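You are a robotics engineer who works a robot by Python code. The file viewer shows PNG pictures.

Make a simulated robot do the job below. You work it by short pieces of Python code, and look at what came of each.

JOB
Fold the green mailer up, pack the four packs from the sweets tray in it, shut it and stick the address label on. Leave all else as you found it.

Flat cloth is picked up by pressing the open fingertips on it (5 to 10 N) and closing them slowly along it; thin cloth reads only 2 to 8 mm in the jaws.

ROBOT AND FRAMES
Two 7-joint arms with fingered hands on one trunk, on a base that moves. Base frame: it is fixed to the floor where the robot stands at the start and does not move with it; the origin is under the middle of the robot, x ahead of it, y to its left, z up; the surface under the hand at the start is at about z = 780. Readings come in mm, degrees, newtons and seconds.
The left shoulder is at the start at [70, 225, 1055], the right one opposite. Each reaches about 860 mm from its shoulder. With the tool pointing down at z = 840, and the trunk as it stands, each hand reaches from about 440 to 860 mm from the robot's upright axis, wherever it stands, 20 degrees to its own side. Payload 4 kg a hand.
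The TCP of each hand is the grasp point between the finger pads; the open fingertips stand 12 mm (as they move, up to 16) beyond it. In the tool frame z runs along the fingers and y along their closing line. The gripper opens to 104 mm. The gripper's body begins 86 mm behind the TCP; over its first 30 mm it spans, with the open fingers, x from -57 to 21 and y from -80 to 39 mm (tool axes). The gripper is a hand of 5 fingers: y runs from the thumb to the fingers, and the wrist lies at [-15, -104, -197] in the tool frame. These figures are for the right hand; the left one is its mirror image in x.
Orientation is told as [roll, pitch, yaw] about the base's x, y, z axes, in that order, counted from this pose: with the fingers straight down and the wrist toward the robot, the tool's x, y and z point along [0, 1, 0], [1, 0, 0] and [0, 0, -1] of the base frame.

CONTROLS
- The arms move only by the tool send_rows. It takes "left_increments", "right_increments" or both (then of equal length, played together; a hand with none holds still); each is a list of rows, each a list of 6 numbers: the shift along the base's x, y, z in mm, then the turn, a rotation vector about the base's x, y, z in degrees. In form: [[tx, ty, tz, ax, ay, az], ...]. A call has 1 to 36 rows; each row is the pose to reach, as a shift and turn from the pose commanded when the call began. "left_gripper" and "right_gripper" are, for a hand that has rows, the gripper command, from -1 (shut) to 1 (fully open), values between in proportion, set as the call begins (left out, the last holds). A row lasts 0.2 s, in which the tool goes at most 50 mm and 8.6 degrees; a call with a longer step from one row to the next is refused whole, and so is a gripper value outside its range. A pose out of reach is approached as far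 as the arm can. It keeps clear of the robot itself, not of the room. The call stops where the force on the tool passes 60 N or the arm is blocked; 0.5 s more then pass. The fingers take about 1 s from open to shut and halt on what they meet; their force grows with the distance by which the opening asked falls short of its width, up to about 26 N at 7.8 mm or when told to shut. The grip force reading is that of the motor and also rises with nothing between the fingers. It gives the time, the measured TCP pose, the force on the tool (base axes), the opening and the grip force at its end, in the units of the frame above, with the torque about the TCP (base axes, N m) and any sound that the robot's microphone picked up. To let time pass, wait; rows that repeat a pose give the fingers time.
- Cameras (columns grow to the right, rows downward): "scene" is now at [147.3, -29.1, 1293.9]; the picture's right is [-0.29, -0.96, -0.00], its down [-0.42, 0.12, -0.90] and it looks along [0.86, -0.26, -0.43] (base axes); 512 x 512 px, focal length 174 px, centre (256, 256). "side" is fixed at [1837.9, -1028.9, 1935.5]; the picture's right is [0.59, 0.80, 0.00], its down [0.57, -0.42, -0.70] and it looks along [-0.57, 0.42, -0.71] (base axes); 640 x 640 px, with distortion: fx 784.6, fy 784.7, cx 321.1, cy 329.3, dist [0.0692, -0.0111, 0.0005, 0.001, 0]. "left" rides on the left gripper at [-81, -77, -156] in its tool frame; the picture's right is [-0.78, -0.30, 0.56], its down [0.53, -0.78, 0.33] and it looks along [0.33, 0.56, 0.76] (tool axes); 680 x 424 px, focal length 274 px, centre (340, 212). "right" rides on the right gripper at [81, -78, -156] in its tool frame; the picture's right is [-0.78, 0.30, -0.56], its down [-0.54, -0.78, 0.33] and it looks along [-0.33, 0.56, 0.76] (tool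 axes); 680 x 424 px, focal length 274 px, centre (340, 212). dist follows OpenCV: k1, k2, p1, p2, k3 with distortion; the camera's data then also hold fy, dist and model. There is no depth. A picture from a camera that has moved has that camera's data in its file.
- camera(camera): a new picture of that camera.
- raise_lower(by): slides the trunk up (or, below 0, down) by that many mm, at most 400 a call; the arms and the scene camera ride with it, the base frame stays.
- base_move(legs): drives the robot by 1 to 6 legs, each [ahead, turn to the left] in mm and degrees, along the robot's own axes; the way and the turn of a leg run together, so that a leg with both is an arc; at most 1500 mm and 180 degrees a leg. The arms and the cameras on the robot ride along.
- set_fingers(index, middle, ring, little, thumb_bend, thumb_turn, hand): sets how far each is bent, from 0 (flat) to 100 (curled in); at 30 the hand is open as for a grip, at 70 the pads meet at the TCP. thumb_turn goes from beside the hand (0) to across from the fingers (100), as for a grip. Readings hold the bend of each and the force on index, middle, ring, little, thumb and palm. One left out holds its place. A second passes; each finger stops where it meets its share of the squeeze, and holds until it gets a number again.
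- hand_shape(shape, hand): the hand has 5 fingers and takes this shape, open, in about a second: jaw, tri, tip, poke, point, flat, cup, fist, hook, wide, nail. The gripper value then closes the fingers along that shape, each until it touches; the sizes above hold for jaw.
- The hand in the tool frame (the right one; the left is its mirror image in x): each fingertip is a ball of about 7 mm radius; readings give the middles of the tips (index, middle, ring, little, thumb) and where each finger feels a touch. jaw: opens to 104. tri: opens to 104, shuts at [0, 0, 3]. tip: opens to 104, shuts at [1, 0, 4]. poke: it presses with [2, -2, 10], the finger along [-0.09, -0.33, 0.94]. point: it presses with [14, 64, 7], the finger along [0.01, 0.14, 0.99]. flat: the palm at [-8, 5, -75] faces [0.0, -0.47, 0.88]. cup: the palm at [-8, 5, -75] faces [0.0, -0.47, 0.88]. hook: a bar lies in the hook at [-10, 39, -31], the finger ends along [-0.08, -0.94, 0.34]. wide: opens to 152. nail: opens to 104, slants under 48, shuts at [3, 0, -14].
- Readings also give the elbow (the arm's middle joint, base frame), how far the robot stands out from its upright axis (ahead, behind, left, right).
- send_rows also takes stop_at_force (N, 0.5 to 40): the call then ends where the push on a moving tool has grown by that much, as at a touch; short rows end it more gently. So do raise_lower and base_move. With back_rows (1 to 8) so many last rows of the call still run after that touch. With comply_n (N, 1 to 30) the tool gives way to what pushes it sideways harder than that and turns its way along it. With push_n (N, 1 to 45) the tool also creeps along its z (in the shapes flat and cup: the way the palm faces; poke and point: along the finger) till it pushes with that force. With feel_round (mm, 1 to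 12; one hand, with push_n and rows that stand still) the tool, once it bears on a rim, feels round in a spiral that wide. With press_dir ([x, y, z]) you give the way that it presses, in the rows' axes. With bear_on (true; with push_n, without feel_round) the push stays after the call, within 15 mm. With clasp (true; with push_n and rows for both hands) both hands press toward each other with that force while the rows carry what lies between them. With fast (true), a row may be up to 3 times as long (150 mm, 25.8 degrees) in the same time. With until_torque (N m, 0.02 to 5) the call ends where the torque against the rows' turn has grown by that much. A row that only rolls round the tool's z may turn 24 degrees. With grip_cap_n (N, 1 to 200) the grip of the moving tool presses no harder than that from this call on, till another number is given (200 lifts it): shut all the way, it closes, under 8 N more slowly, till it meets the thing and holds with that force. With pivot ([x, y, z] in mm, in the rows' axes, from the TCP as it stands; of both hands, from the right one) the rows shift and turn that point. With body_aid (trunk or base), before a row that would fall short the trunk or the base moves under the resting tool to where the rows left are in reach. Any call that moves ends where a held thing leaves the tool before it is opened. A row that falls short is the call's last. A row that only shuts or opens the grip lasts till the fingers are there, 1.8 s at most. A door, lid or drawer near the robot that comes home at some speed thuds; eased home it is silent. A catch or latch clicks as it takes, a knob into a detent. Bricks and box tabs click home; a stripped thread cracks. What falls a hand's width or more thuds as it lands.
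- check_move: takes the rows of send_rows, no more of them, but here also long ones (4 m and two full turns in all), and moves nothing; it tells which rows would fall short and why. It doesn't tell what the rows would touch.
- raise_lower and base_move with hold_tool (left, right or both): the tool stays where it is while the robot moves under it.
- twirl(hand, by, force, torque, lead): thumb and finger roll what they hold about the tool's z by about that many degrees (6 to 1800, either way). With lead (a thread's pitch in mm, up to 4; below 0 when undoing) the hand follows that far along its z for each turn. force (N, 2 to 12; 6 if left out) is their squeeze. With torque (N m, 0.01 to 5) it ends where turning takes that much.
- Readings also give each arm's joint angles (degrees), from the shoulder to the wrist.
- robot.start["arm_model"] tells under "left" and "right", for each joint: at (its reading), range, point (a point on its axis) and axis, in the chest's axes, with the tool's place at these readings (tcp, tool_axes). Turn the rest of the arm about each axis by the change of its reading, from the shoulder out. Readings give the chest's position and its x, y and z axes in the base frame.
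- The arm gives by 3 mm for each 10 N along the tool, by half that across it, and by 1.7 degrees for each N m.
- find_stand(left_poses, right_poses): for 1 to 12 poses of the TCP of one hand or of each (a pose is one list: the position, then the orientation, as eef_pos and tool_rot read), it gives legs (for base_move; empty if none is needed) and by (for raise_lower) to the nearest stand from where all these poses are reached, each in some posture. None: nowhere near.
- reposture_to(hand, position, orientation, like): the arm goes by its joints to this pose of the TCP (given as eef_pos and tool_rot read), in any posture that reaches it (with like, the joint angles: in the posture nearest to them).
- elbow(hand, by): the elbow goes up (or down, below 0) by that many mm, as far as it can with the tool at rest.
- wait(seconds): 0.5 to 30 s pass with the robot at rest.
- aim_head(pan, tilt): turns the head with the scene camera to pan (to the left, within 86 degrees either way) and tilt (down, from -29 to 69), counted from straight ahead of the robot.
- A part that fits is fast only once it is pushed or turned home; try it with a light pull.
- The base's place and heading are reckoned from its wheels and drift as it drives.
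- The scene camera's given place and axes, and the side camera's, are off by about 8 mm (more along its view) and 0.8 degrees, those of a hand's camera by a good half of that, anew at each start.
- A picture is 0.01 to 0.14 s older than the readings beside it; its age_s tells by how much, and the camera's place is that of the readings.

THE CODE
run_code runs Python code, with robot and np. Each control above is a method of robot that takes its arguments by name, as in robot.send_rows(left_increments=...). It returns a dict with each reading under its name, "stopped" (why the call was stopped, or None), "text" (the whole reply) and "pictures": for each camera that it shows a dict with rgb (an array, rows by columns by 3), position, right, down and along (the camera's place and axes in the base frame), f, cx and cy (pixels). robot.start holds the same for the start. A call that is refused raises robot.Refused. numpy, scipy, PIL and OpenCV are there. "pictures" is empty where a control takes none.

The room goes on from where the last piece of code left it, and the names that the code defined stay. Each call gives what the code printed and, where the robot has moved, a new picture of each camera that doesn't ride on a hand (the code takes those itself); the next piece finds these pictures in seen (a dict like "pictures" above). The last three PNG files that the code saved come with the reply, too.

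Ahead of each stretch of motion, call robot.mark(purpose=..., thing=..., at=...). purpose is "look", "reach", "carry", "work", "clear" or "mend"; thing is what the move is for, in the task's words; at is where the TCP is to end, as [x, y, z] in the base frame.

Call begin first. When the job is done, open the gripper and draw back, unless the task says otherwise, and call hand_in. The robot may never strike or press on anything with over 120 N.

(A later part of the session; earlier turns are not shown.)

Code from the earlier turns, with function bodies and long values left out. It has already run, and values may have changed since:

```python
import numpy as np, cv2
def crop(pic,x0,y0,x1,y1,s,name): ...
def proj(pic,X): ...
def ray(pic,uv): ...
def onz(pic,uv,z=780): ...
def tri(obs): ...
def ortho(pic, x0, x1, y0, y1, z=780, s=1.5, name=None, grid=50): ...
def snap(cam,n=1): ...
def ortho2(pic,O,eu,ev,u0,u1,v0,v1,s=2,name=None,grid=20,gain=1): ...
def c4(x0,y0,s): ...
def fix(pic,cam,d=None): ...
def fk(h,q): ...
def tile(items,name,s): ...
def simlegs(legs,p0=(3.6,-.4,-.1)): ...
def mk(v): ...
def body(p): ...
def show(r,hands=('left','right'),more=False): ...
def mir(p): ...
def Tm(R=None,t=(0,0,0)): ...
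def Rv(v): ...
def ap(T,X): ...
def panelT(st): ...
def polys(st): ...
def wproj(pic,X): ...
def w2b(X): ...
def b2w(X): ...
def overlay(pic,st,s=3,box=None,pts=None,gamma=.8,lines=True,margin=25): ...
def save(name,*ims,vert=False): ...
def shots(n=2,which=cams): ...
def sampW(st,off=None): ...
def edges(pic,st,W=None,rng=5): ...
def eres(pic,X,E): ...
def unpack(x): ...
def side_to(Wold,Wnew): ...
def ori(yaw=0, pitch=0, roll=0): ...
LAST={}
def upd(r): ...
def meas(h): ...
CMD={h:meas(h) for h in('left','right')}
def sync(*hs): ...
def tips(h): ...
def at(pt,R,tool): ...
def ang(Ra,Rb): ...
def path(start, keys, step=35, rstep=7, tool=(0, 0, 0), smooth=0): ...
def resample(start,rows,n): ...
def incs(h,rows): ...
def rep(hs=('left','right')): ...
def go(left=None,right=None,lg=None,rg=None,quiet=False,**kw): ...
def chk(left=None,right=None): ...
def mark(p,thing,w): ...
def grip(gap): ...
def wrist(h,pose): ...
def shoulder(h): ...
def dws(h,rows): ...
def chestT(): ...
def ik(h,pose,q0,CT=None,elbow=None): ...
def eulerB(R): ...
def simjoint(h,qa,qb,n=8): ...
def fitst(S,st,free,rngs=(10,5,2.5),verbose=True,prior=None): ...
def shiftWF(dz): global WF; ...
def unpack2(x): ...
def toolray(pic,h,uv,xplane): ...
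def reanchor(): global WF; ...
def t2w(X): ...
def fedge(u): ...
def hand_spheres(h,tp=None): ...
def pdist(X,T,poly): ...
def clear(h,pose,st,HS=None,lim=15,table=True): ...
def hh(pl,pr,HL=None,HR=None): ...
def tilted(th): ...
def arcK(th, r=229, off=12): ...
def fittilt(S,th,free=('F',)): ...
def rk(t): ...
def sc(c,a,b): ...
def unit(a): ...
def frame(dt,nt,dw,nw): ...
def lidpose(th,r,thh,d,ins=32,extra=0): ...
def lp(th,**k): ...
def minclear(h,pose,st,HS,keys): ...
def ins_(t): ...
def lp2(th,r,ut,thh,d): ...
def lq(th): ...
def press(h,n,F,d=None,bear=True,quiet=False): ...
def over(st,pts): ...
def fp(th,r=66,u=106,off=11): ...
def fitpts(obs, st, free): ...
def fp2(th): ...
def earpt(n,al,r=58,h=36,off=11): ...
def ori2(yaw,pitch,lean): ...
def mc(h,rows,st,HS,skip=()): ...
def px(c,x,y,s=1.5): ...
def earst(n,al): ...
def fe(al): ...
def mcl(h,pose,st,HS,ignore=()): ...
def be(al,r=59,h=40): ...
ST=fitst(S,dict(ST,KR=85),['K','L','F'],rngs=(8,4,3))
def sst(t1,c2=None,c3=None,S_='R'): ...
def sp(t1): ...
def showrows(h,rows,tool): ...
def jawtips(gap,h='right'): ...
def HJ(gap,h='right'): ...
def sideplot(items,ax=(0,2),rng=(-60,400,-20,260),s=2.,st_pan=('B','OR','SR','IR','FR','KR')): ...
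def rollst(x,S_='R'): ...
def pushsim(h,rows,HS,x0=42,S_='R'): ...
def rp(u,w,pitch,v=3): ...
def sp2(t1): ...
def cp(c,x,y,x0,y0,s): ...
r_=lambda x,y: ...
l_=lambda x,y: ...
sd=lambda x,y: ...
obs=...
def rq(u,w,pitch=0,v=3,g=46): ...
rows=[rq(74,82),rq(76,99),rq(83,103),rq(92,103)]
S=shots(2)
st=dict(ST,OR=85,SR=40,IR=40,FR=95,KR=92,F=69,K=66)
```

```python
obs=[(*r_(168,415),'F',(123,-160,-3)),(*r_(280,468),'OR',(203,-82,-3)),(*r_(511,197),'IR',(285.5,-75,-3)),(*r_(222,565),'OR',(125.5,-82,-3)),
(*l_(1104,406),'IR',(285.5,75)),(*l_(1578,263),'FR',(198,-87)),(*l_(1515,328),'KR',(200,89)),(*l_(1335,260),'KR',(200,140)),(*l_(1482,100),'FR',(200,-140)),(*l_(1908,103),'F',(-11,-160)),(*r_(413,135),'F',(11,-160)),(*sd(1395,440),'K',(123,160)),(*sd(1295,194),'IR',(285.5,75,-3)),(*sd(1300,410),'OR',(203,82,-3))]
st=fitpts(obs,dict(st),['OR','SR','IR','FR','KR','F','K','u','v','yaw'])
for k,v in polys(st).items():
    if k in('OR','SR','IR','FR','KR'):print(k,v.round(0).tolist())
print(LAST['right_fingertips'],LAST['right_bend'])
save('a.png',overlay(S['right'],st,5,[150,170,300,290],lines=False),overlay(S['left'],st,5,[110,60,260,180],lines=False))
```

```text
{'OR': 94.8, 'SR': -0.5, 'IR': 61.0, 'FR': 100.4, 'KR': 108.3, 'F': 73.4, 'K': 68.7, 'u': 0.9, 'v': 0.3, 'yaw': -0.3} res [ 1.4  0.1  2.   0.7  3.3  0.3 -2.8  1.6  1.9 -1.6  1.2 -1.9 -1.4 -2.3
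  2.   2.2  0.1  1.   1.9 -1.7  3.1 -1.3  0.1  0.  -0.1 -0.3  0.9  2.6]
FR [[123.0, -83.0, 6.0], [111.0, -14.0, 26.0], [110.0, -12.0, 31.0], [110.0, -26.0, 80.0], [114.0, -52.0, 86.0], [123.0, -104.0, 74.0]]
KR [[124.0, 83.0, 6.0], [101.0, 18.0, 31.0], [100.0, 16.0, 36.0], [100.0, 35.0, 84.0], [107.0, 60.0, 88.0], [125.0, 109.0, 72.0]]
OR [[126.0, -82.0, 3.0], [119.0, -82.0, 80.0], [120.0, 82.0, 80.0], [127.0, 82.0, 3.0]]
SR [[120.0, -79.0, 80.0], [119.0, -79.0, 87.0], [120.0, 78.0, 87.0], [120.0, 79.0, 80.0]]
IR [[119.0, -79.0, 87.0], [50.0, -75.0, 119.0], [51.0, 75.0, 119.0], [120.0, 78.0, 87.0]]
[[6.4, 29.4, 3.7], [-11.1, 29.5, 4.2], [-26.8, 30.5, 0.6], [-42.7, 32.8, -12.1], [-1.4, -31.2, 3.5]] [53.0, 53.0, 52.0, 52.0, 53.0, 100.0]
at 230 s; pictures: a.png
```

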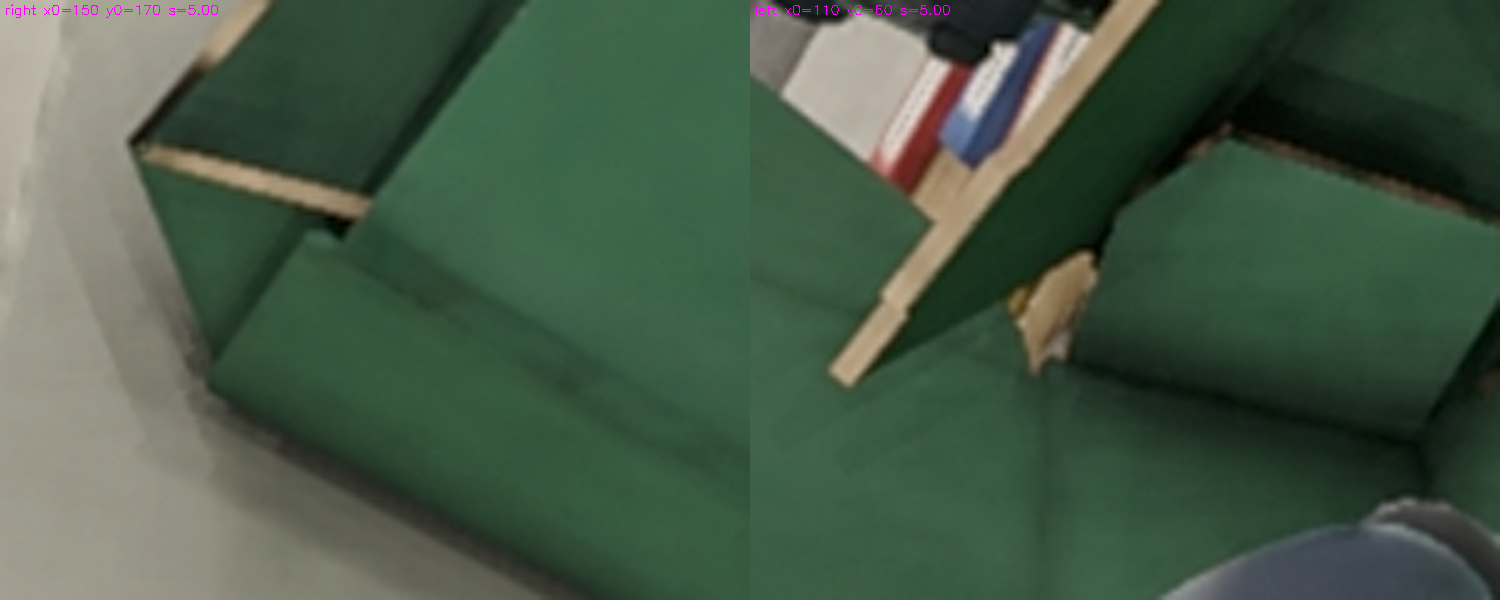

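```python
def jawtips(gap,h='right'):
    o=np.array([[6,59,3],[-11,59,4],[-28,60,0],[-43,57,-19],[0,-60,2]],float);c=np.array([[6,7,4],[-11,7,4],[-27,8,0],[-42,10,-12],[0,-8,3]],float)
    t=c+(o-c)*gap/104
    if h=='left':t[:,0]*=-1
    return t
p0,Rc=CMD['right']
rows=[(p0+np.array([du,0,dw]),Rc) for du,dw in((3,-4),(5.5,-9),(6.5,-14),(6.5,-19),(6.5,-25),(6.5,-31),(7,-37))]
mark('work','mailer right inner wall',rows[-1][0])
go(right=rows,stop_at_force=12)
print(tips('right').round(0))
S=shots(2)
st=dict(st,OR=86,SR=45,IR=88,FR=92,KR=92,F=80,K=80,u=0,v=0,yaw=0)
save('a.png',overlay(S['right'],st,3,[120,60,480,400]),overlay(S['left'],st,3,[120,0,420,260]))
save('b.png',overlay(S['scene'],st,9,[230,260,310,330]),overlay(S['side'],st,6,[160,230,300,340]))
```

```text
t 231.6 stopped: stopped in row 5 (right hand): the force on the tool changed by as much as was asked; the commanded pose now lies on the row's line, as far along as the tool got
  ! left_touch: [-, [7.2, 62.5, 10.7], -, -, -]
  ! right_touch: [[10.3, 31.8, 12.0], -, -, -, -]
  ! right joints allow a turn about the tool's z of: [100.0, -180.0]
  ! stopped in row 5 (right hand): the force on the tool changed by as much as was asked; the commanded pose now lies on the row's line, as far along as the tool got
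  right tcp [126.8  -8.1 103. ] err [0. 0. 0.] 0.0 F [ 0.4 -0.4  5.2] gap 44.4 fing [4.8, 0.0, 0.0, 0.0, 0.1, 0.1] q [49, 47, -66, 113, 73, -56, -18]
[[ 97. -14.  99.]
 [ 97.   3.  99.]
 [ 96.  18. 103.]
 [ 94.  34. 115.]
 [158.  -7.  99.]]
at 234 s; pictures: scene, side, a.png, b.png
```

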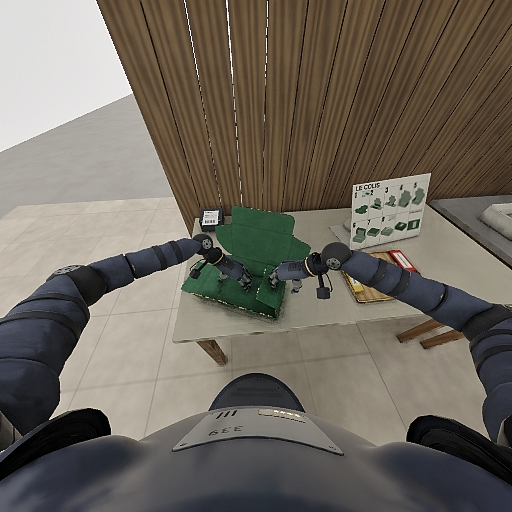

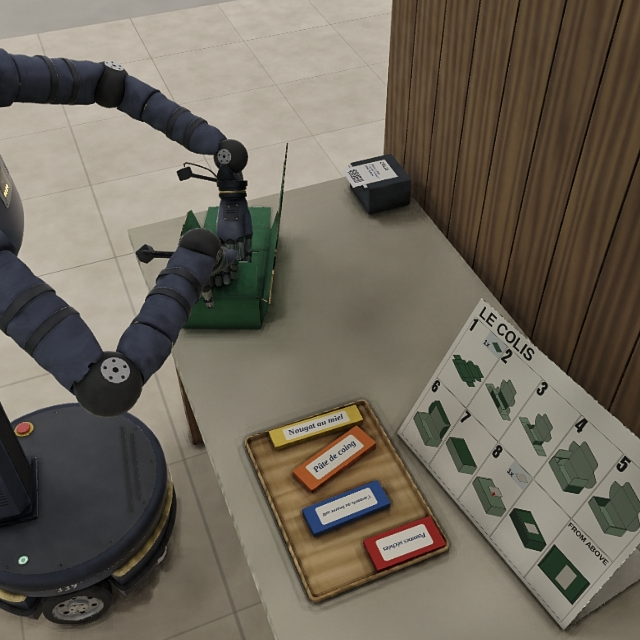

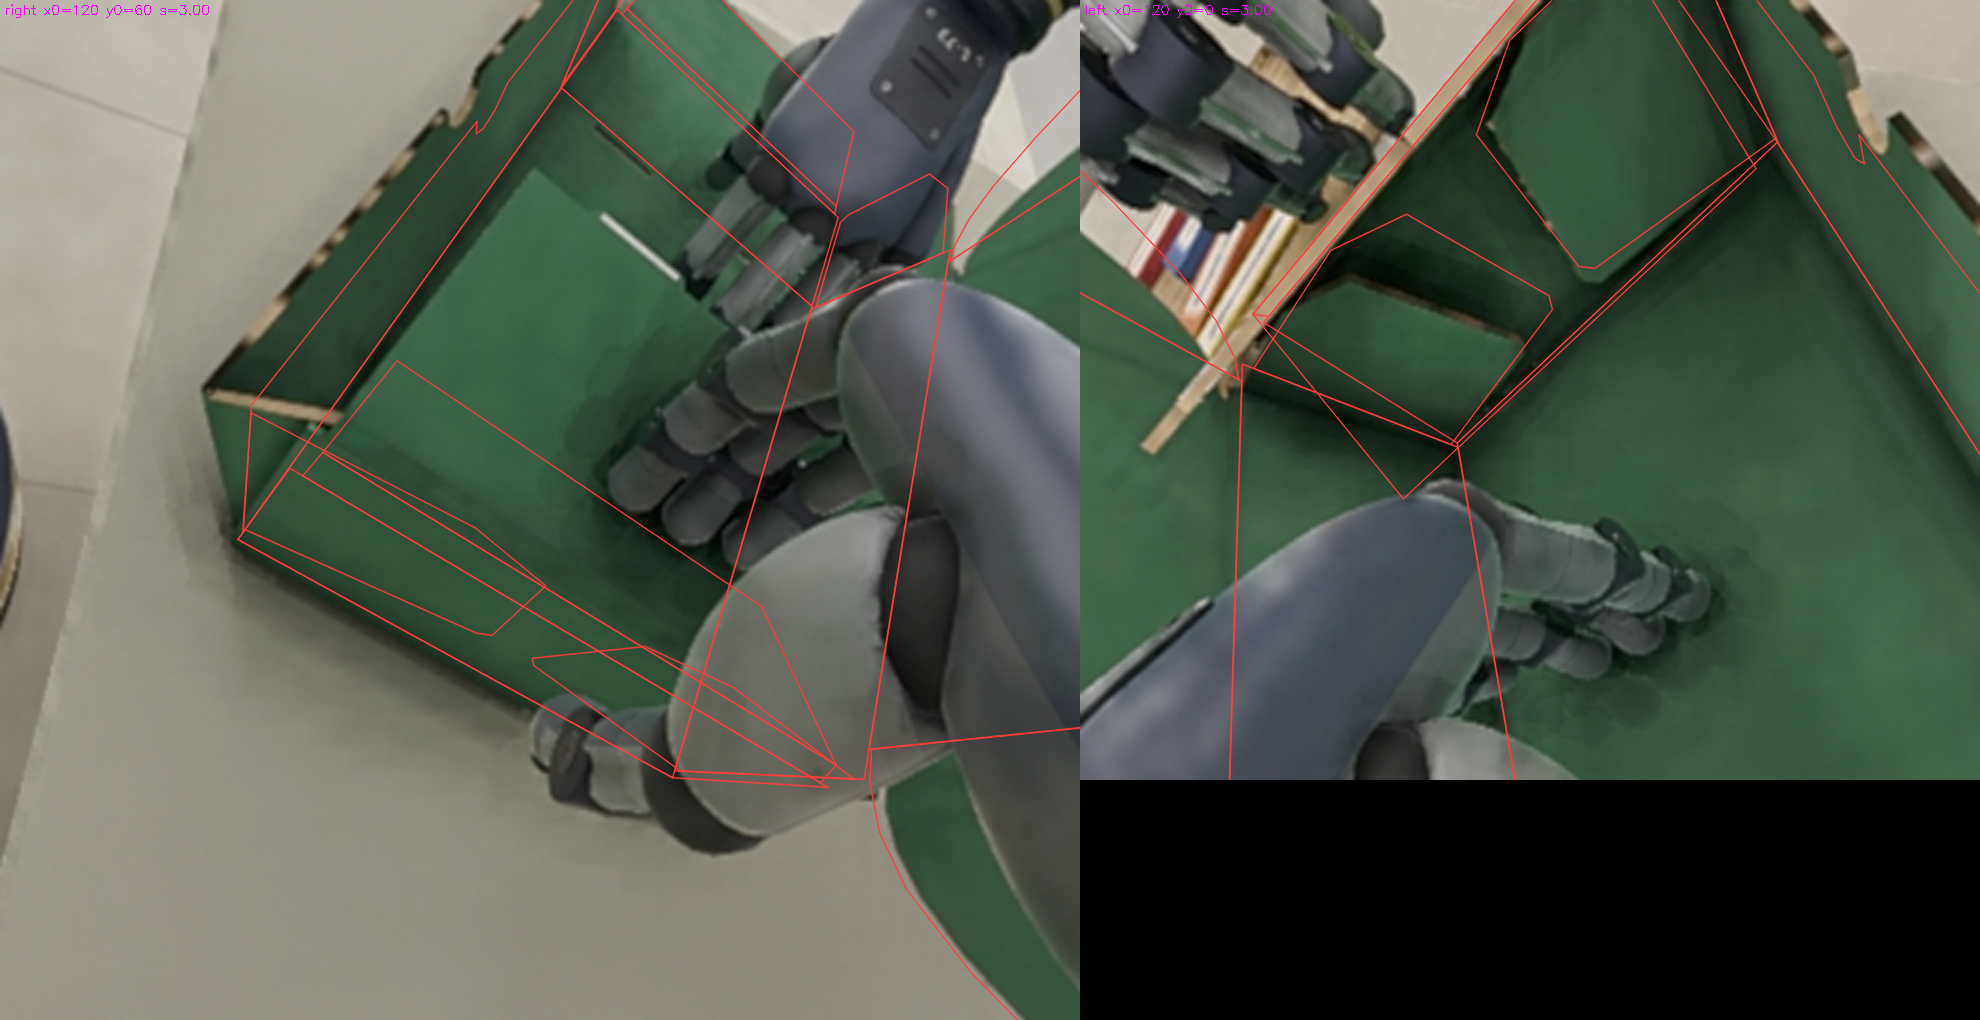

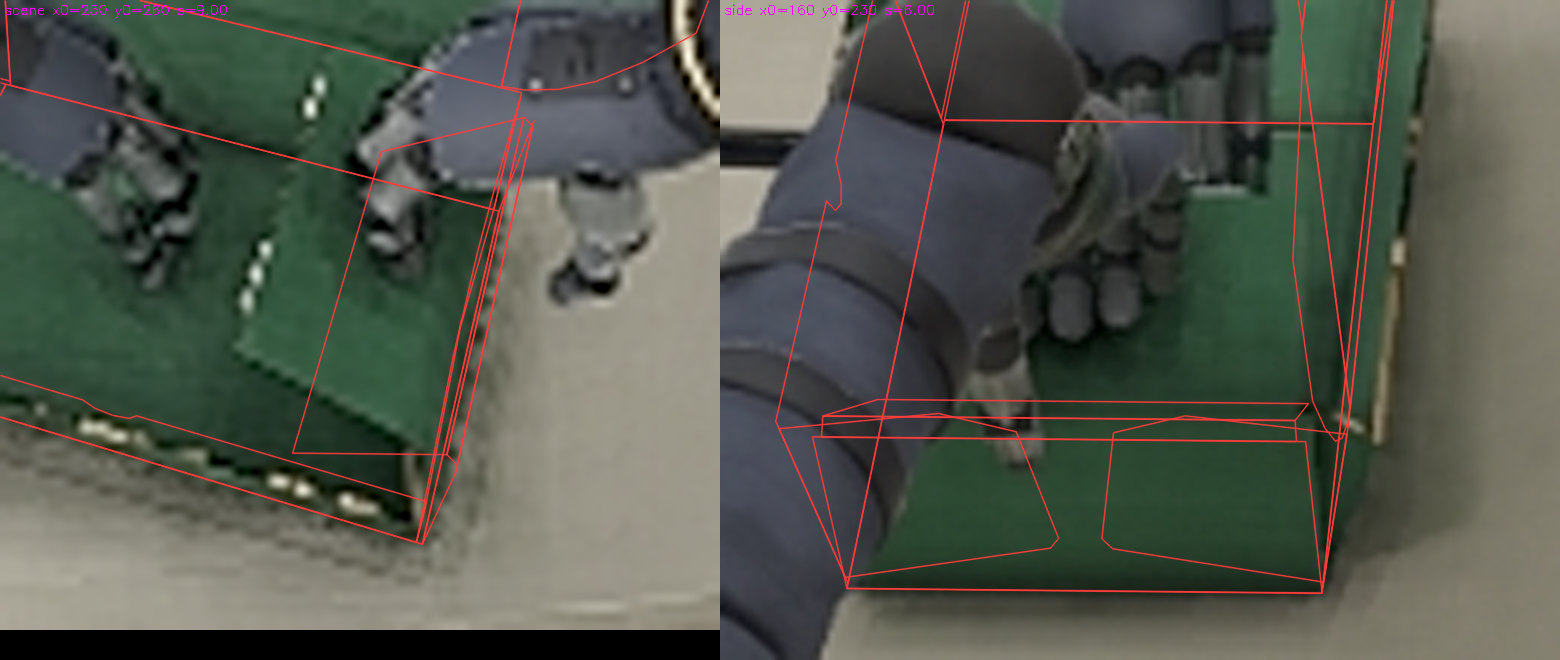

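```python
obs=[(*r_(203,386),'F',(123,-160,-3)),(*r_(308,426),'OR',(203,-82,-3)),(*r_(533,169),'IR',(285.5,-75,-3)),(*r_(234,541),'OR',(125.5,-82,-3)),
(*l_(1146,450),'IR',(285.5,75)),(*l_(1587,281),'FR',(198,-87)),(*l_(1525,342),'KR',(200,89)),(*l_(1349,280),'KR',(200,140)),(*l_(1489,122),'FR',(200,-140)),(*l_(1895,114),'F',(-11,-160)),(*r_(443,111),'F',(11,-160)),(*sd(1378,440),'K',(123,160)),(*sd(1300,197),'IR',(285.5,75,-3)),(*sd(1397,250),'DR',(184,288))]
st=fitpts(obs,dict(st,OR=92,SR=0,IR=70,FR=100,KR=108,F=73,K=70),['OR','SR','IR','FR','KR','F','K','L','u','v','yaw'])
for k,v in polys(st).items():
    if k in('OR','SR','IR','FR','KR'):print(k,v.round(0).tolist())
save('a.png',overlay(S['right'],st,7,[170,160,270,260],lines=False),overlay(S['left'],st,5,[110,40,280,180],lines=False))
save('b.png',overlay(S['scene'],st,800),overlay(S['side'],st,800))
print(LAST['text'])
```

```text
{'OR': 95.9, 'SR': 16.3, 'IR': 50.4, 'FR': 104.3, 'KR': 112.5, 'F': 75.5, 'K': 71.0, 'L': 12.8, 'u': 0.4, 'v': 0.0, 'yaw': -0.1} res [ 1.6 -0.7  2.2  1.5  3.1 -0.8 -1.3  2.2  2.5 -2.   1.6 -2.5 -1.2 -0.7
  1.8  0.7 -0.2  1.4  1.8 -1.9  3.1 -1.4  1.5 -0.7 -0.3  0.1 -0.4  3.5]
FR [[123.0, -83.0, 6.0], [105.0, -15.0, 24.0], [104.0, -12.0, 29.0], [104.0, -25.0, 78.0], [110.0, -49.0, 85.0], [123.0, -101.0, 75.0]]
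KR [[124.0, 83.0, 6.0], [96.0, 19.0, 28.0], [94.0, 17.0, 33.0], [94.0, 33.0, 81.0], [103.0, 58.0, 86.0], [124.0, 106.0, 73.0]]
OR [[126.0, -82.0, 3.0], [118.0, -82.0, 80.0], [118.0, 82.0, 80.0], [126.0, 82.0, 3.0]]
SR [[118.0, -79.0, 80.0], [115.0, -79.0, 87.0], [115.0, 78.0, 87.0], [118.0, 79.0, 80.0]]
IR [[115.0, -79.0, 87.0], [43.0, -75.0, 109.0], [43.0, 75.0, 109.0], [115.0, 78.0, 87.0]]
clock: 231.6
left_eef_pos: [629.8, -424.3, 796.3]
left_tool_rot: [1.0, 2.2, -36.3]
left_contact_force: [1.5, -0.8, 18.8]
left_still pressing with: 20
left_torque: [-0.58, -1.09, 0.04]
left_finger_gap: 96.4
left_grasp_force: 0.0
left_shape: jaw
left_bend: [31.0, 30.0, 30.0, 30.0, 34.0, 97.0]
left_finger forces: [0.0, 19.6, 0.1, 0.1, 0.1, 0.0]
left_fingertips: [[-5.5, 58.5, 3.0], [11.3, 58.8, 3.7], [28.0, 60.0, 0.1], [43.2, 57.9, -19.3], [-0.2, -58.9, 2.3]]
left_touch: [-, [7.2, 62.5, 10.7], -, -, -]
left_joint angles: [61.5, 33.1, -85.5, 77.0, 103.1, -58.5, -73.2]
left_elbow: [294.6, -486.3, 1088.6]
right_eef_pos: [782.1, -555.5, 883.3]
right_tool_rot: [0.0, -0.7, 142.5]
right_contact_force: [0.1, -0.6, 5.2]
right_torque: [0.05, 0.16, 0.02]
right_finger_gap: 44.4
right_grasp_force: 0.2
right_shape: jaw
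right_bend: [52.0, 53.0, 52.0, 52.0, 53.0, 100.0]
right_finger forces: [4.8, 0.0, 0.0, 0.0, 0.1, 0.1]
right_fingertips: [[6.1, 29.9, 4.4], [-11.1, 29.5, 4.2], [-26.8, 30.5, 0.6], [-42.7, 32.8, -12.1], [-1.4, -31.2, 3.5]]
right_touch: [[10.3, 31.8, 12.0], -, -, -, -]
right_joint angles: [48.6, 47.3, -66.2, 113.1, 73.1, -56.4, -18.1]
right_elbow: [1053.0, -862.4, 1074.5]
right joints allow a turn about the tool's z of: [100.0, -180.0]
trunk travel left (down, up): [-720.0, 220.0]
robot x, y, heading: [536.5, -935.0, 68.4]
stands out: [595.0, 270.0, 459.0, 530.0]
chest position: [535.0, -932.6, 1225.3]
chest axes: [[0.3691, 0.9294, 0.0025], [-0.9294, 0.3691, 0.0003], [-0.0006, -0.0024, 1.0]]
head pan, tilt: [-0.1, 49.9]
stopped in row 5 (right hand): the force on the tool changed by as much as was asked; the commanded pose now lies on the row's line, as far along as the tool got
at 234 s; pictures: a.png, b.png
```

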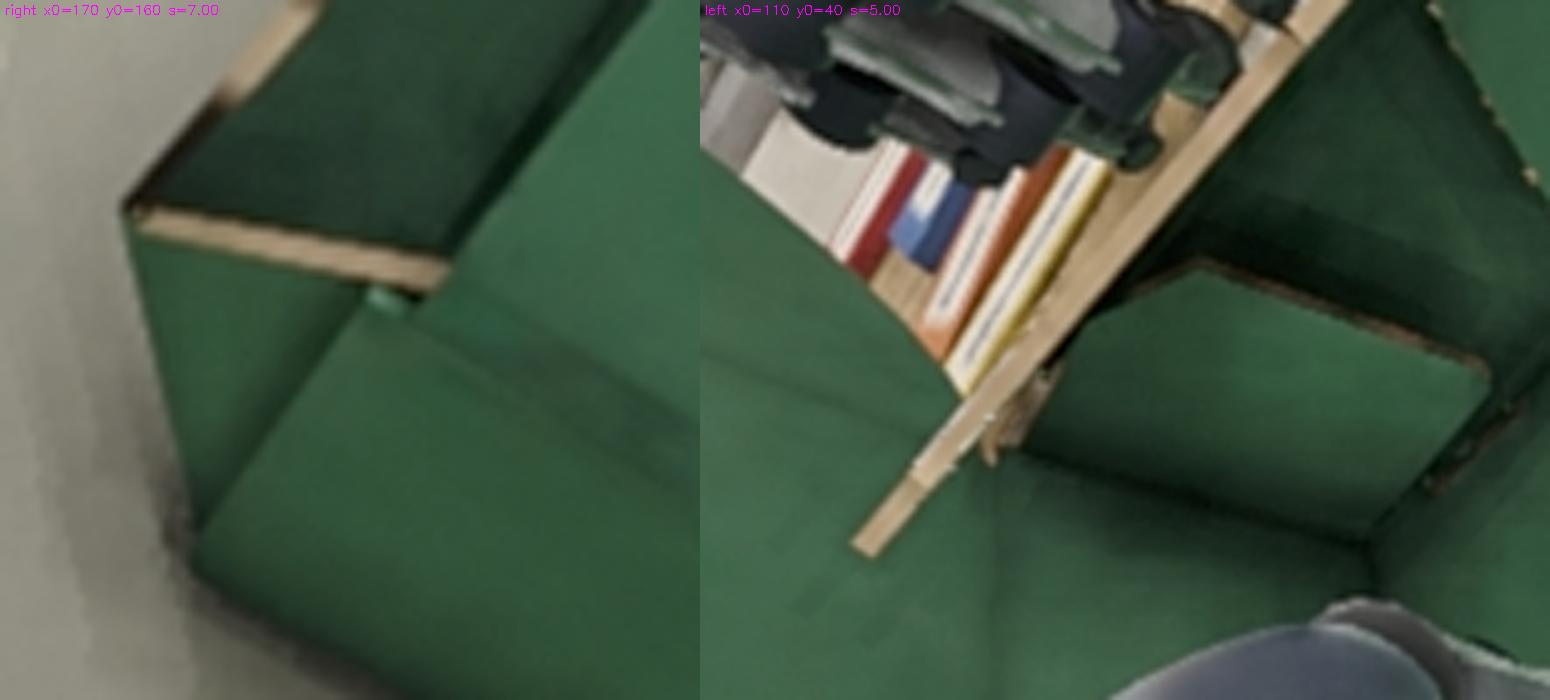

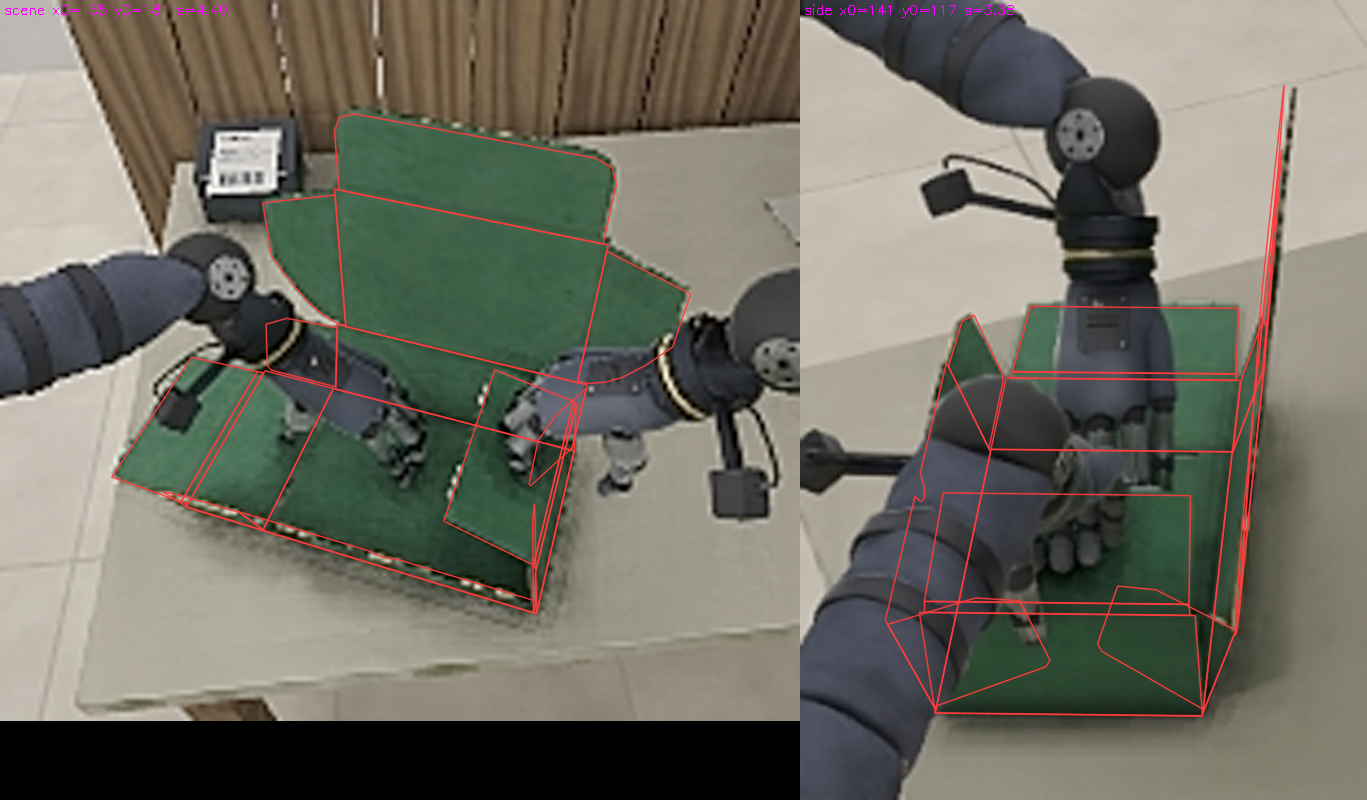

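```python
p0,Rc=CMD['right']
rows=[(p0+np.array([du,0,dw]),Rc) for du,dw in((0.5,-4),(2,-7),(6,-8.5),(10,-10),(10,-14),(9,-18),(8,-22),(7,-26))]
mark('work','mailer right inner wall',rows[-1][0])
go(right=rows,stop_at_force=15)
print(tips('right').round(0))
S=shots(2)
st=dict(st,OR=88,SR=35,IR=90,FR=95,KR=100,F=82,K=80,u=0,v=0,yaw=0)
save('a.png',overlay(S['right'],st,3,[120,60,480,400]),overlay(S['left'],st,3,[120,0,420,260]))
save('b.png',overlay(S['scene'],st,9,[230,260,310,330]),overlay(S['side'],st,6,[160,230,300,340]))
```

```text
t 236.2 stopped: stopped in row 6 (right hand): the force on the tool changed by as much as was asked; the commanded pose now lies on the row's line, as far along as the tool got
  ! left_touch: [-, [6.9, 61.7, 11.7], -, -, -]
  ! right_touch: [[9.3, 28.4, 11.9], [-7.2, 29.2, 11.8], -, -, -]
  ! right joints allow a turn about the tool's z of: [100.0, -180.0]
  ! stopped in row 6 (right hand): the force on the tool changed by as much as was asked; the commanded pose now lies on the row's line, as far along as the tool got
  right tcp [133.8  -7.3 102.2] err [0. 0. 0.] 0.0 F [-0.2  1.5  5. ] gap 43.4 fing [3.7, 1.0, 0.0, 0.1, 0.1, 0.0] q [47, 49, -66, 114, 74, -54, -20]
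[[106. -13.  99.]
 [104.   4.  99.]
 [103.  19. 103.]
 [101.  35. 116.]
 [165.  -6.  97.]]
at 239 s; pictures: scene, side, a.png, b.png
```

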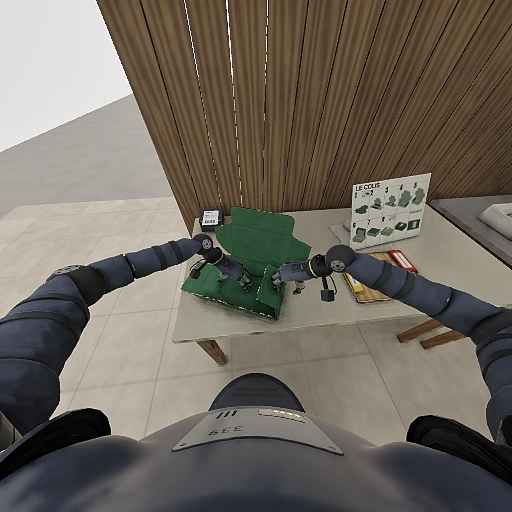

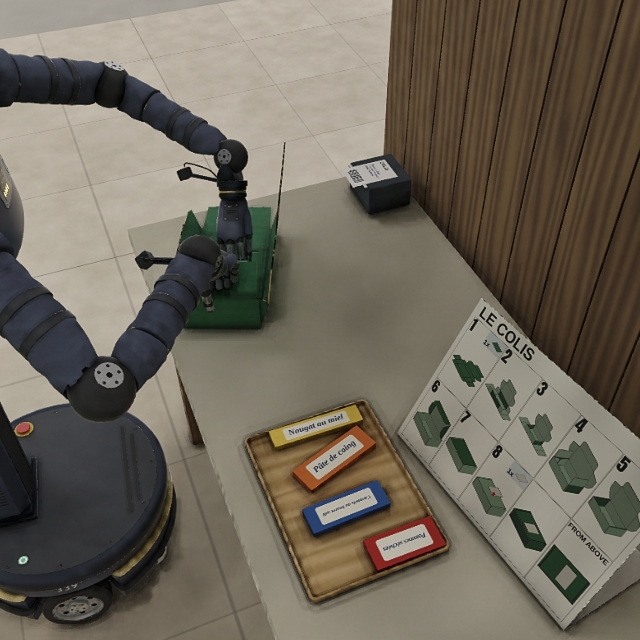

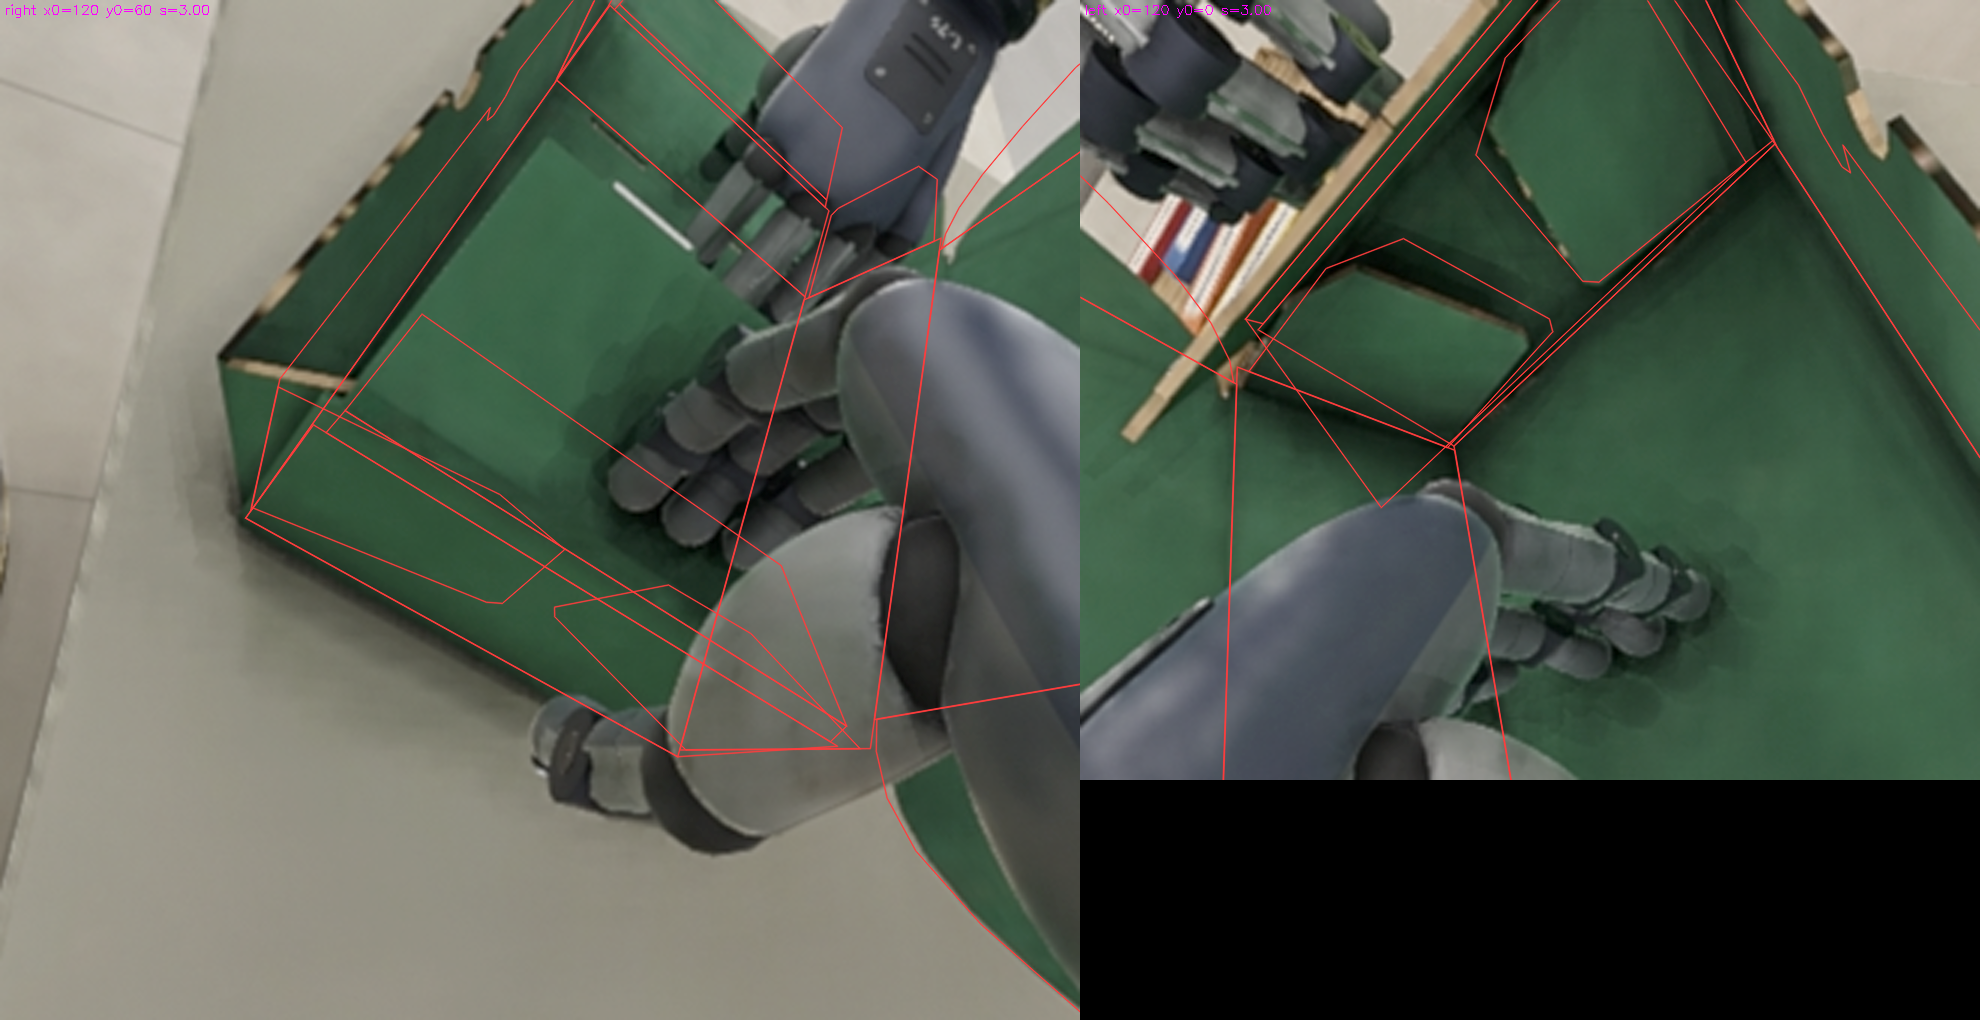

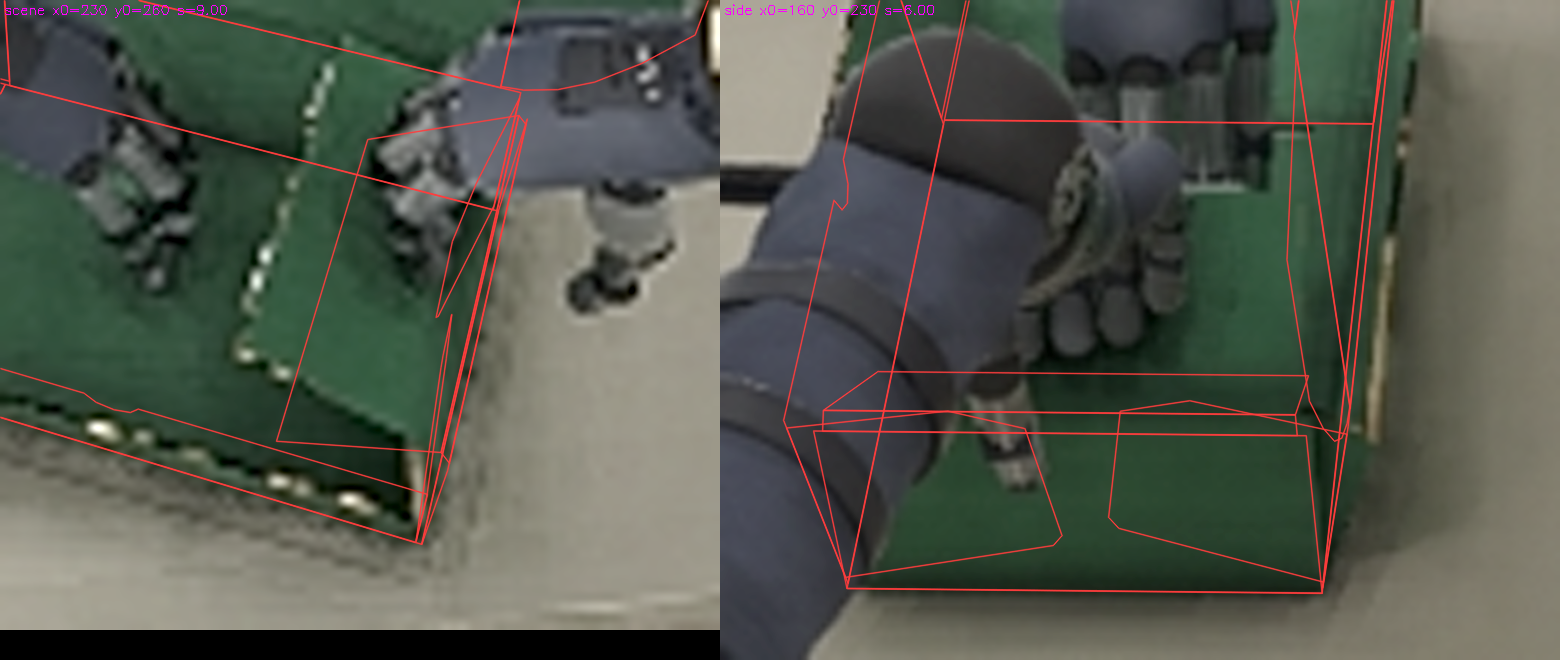

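```python
FT60=jawtips(60)[1]
keys=[rq(96,111,g=60),rq(66,127,g=60),rq(66,112,g=60),rq(71,98,g=60),rq(76,85,g=60)]
rows=path(CMD['right'],keys,step=9,tool=FT60,smooth=3)
print([(r[0]+r[1]@FT60).round(0)[[0,2]].tolist() for r in rows])
mark('mend','mailer right inner wall',rows[-1][0])
go(right=rows,rg=grip(60))
print(tips('right').round(0))
S=shots(2)
st=dict(st,OR=90,SR=25,IR=80,FR=100,KR=100,F=78,K=76,u=0,v=0,yaw=0)
save('a.png',overlay(S['right'],st,3,[120,60,480,400]),overlay(S['left'],st,3,[120,0,420,260]))
save('b.png',overlay(S['scene'],st,9,[230,260,310,330]),overlay(S['side'],st,6,[160,230,300,340]))
```

```text
[[96.0, 107.0], [91.0, 114.0], [84.0, 118.0], [76.0, 122.0], [68.0, 126.0], [66.0, 118.0], [67.0, 110.0], [70.0, 101.0], [73.0, 93.0], [76.0, 85.0]]
t 241.5 stopped: None
  ! left_touch: [-, [7.6, 62.5, 10.1], -, -, -]
  ! right_touch: [[8.6, 43.9, 10.3], [-8.2, 36.9, 11.3], -, -, -]
  ! right joints allow a turn about the tool's z of: [100.0, -170.0]
  right tcp [106.5  -8.6  97.7] err [-6.5 -0.6  8.7] 1.9 F [-2.9 -0.6 22.7] gap 62.5 fing [15.0, 7.2, 0.1, 0.0, 0.0, 0.1] q [48, 44, -66, 111, 71, -56, -17]
[[ 65. -14.  95.]
 [ 70.   1.  96.]
 [ 70.  19.  99.]
 [ 67.  33. 111.]
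 [145.  -8.  94.]]
at 244 s; pictures: scene, side, a.png, b.png
```

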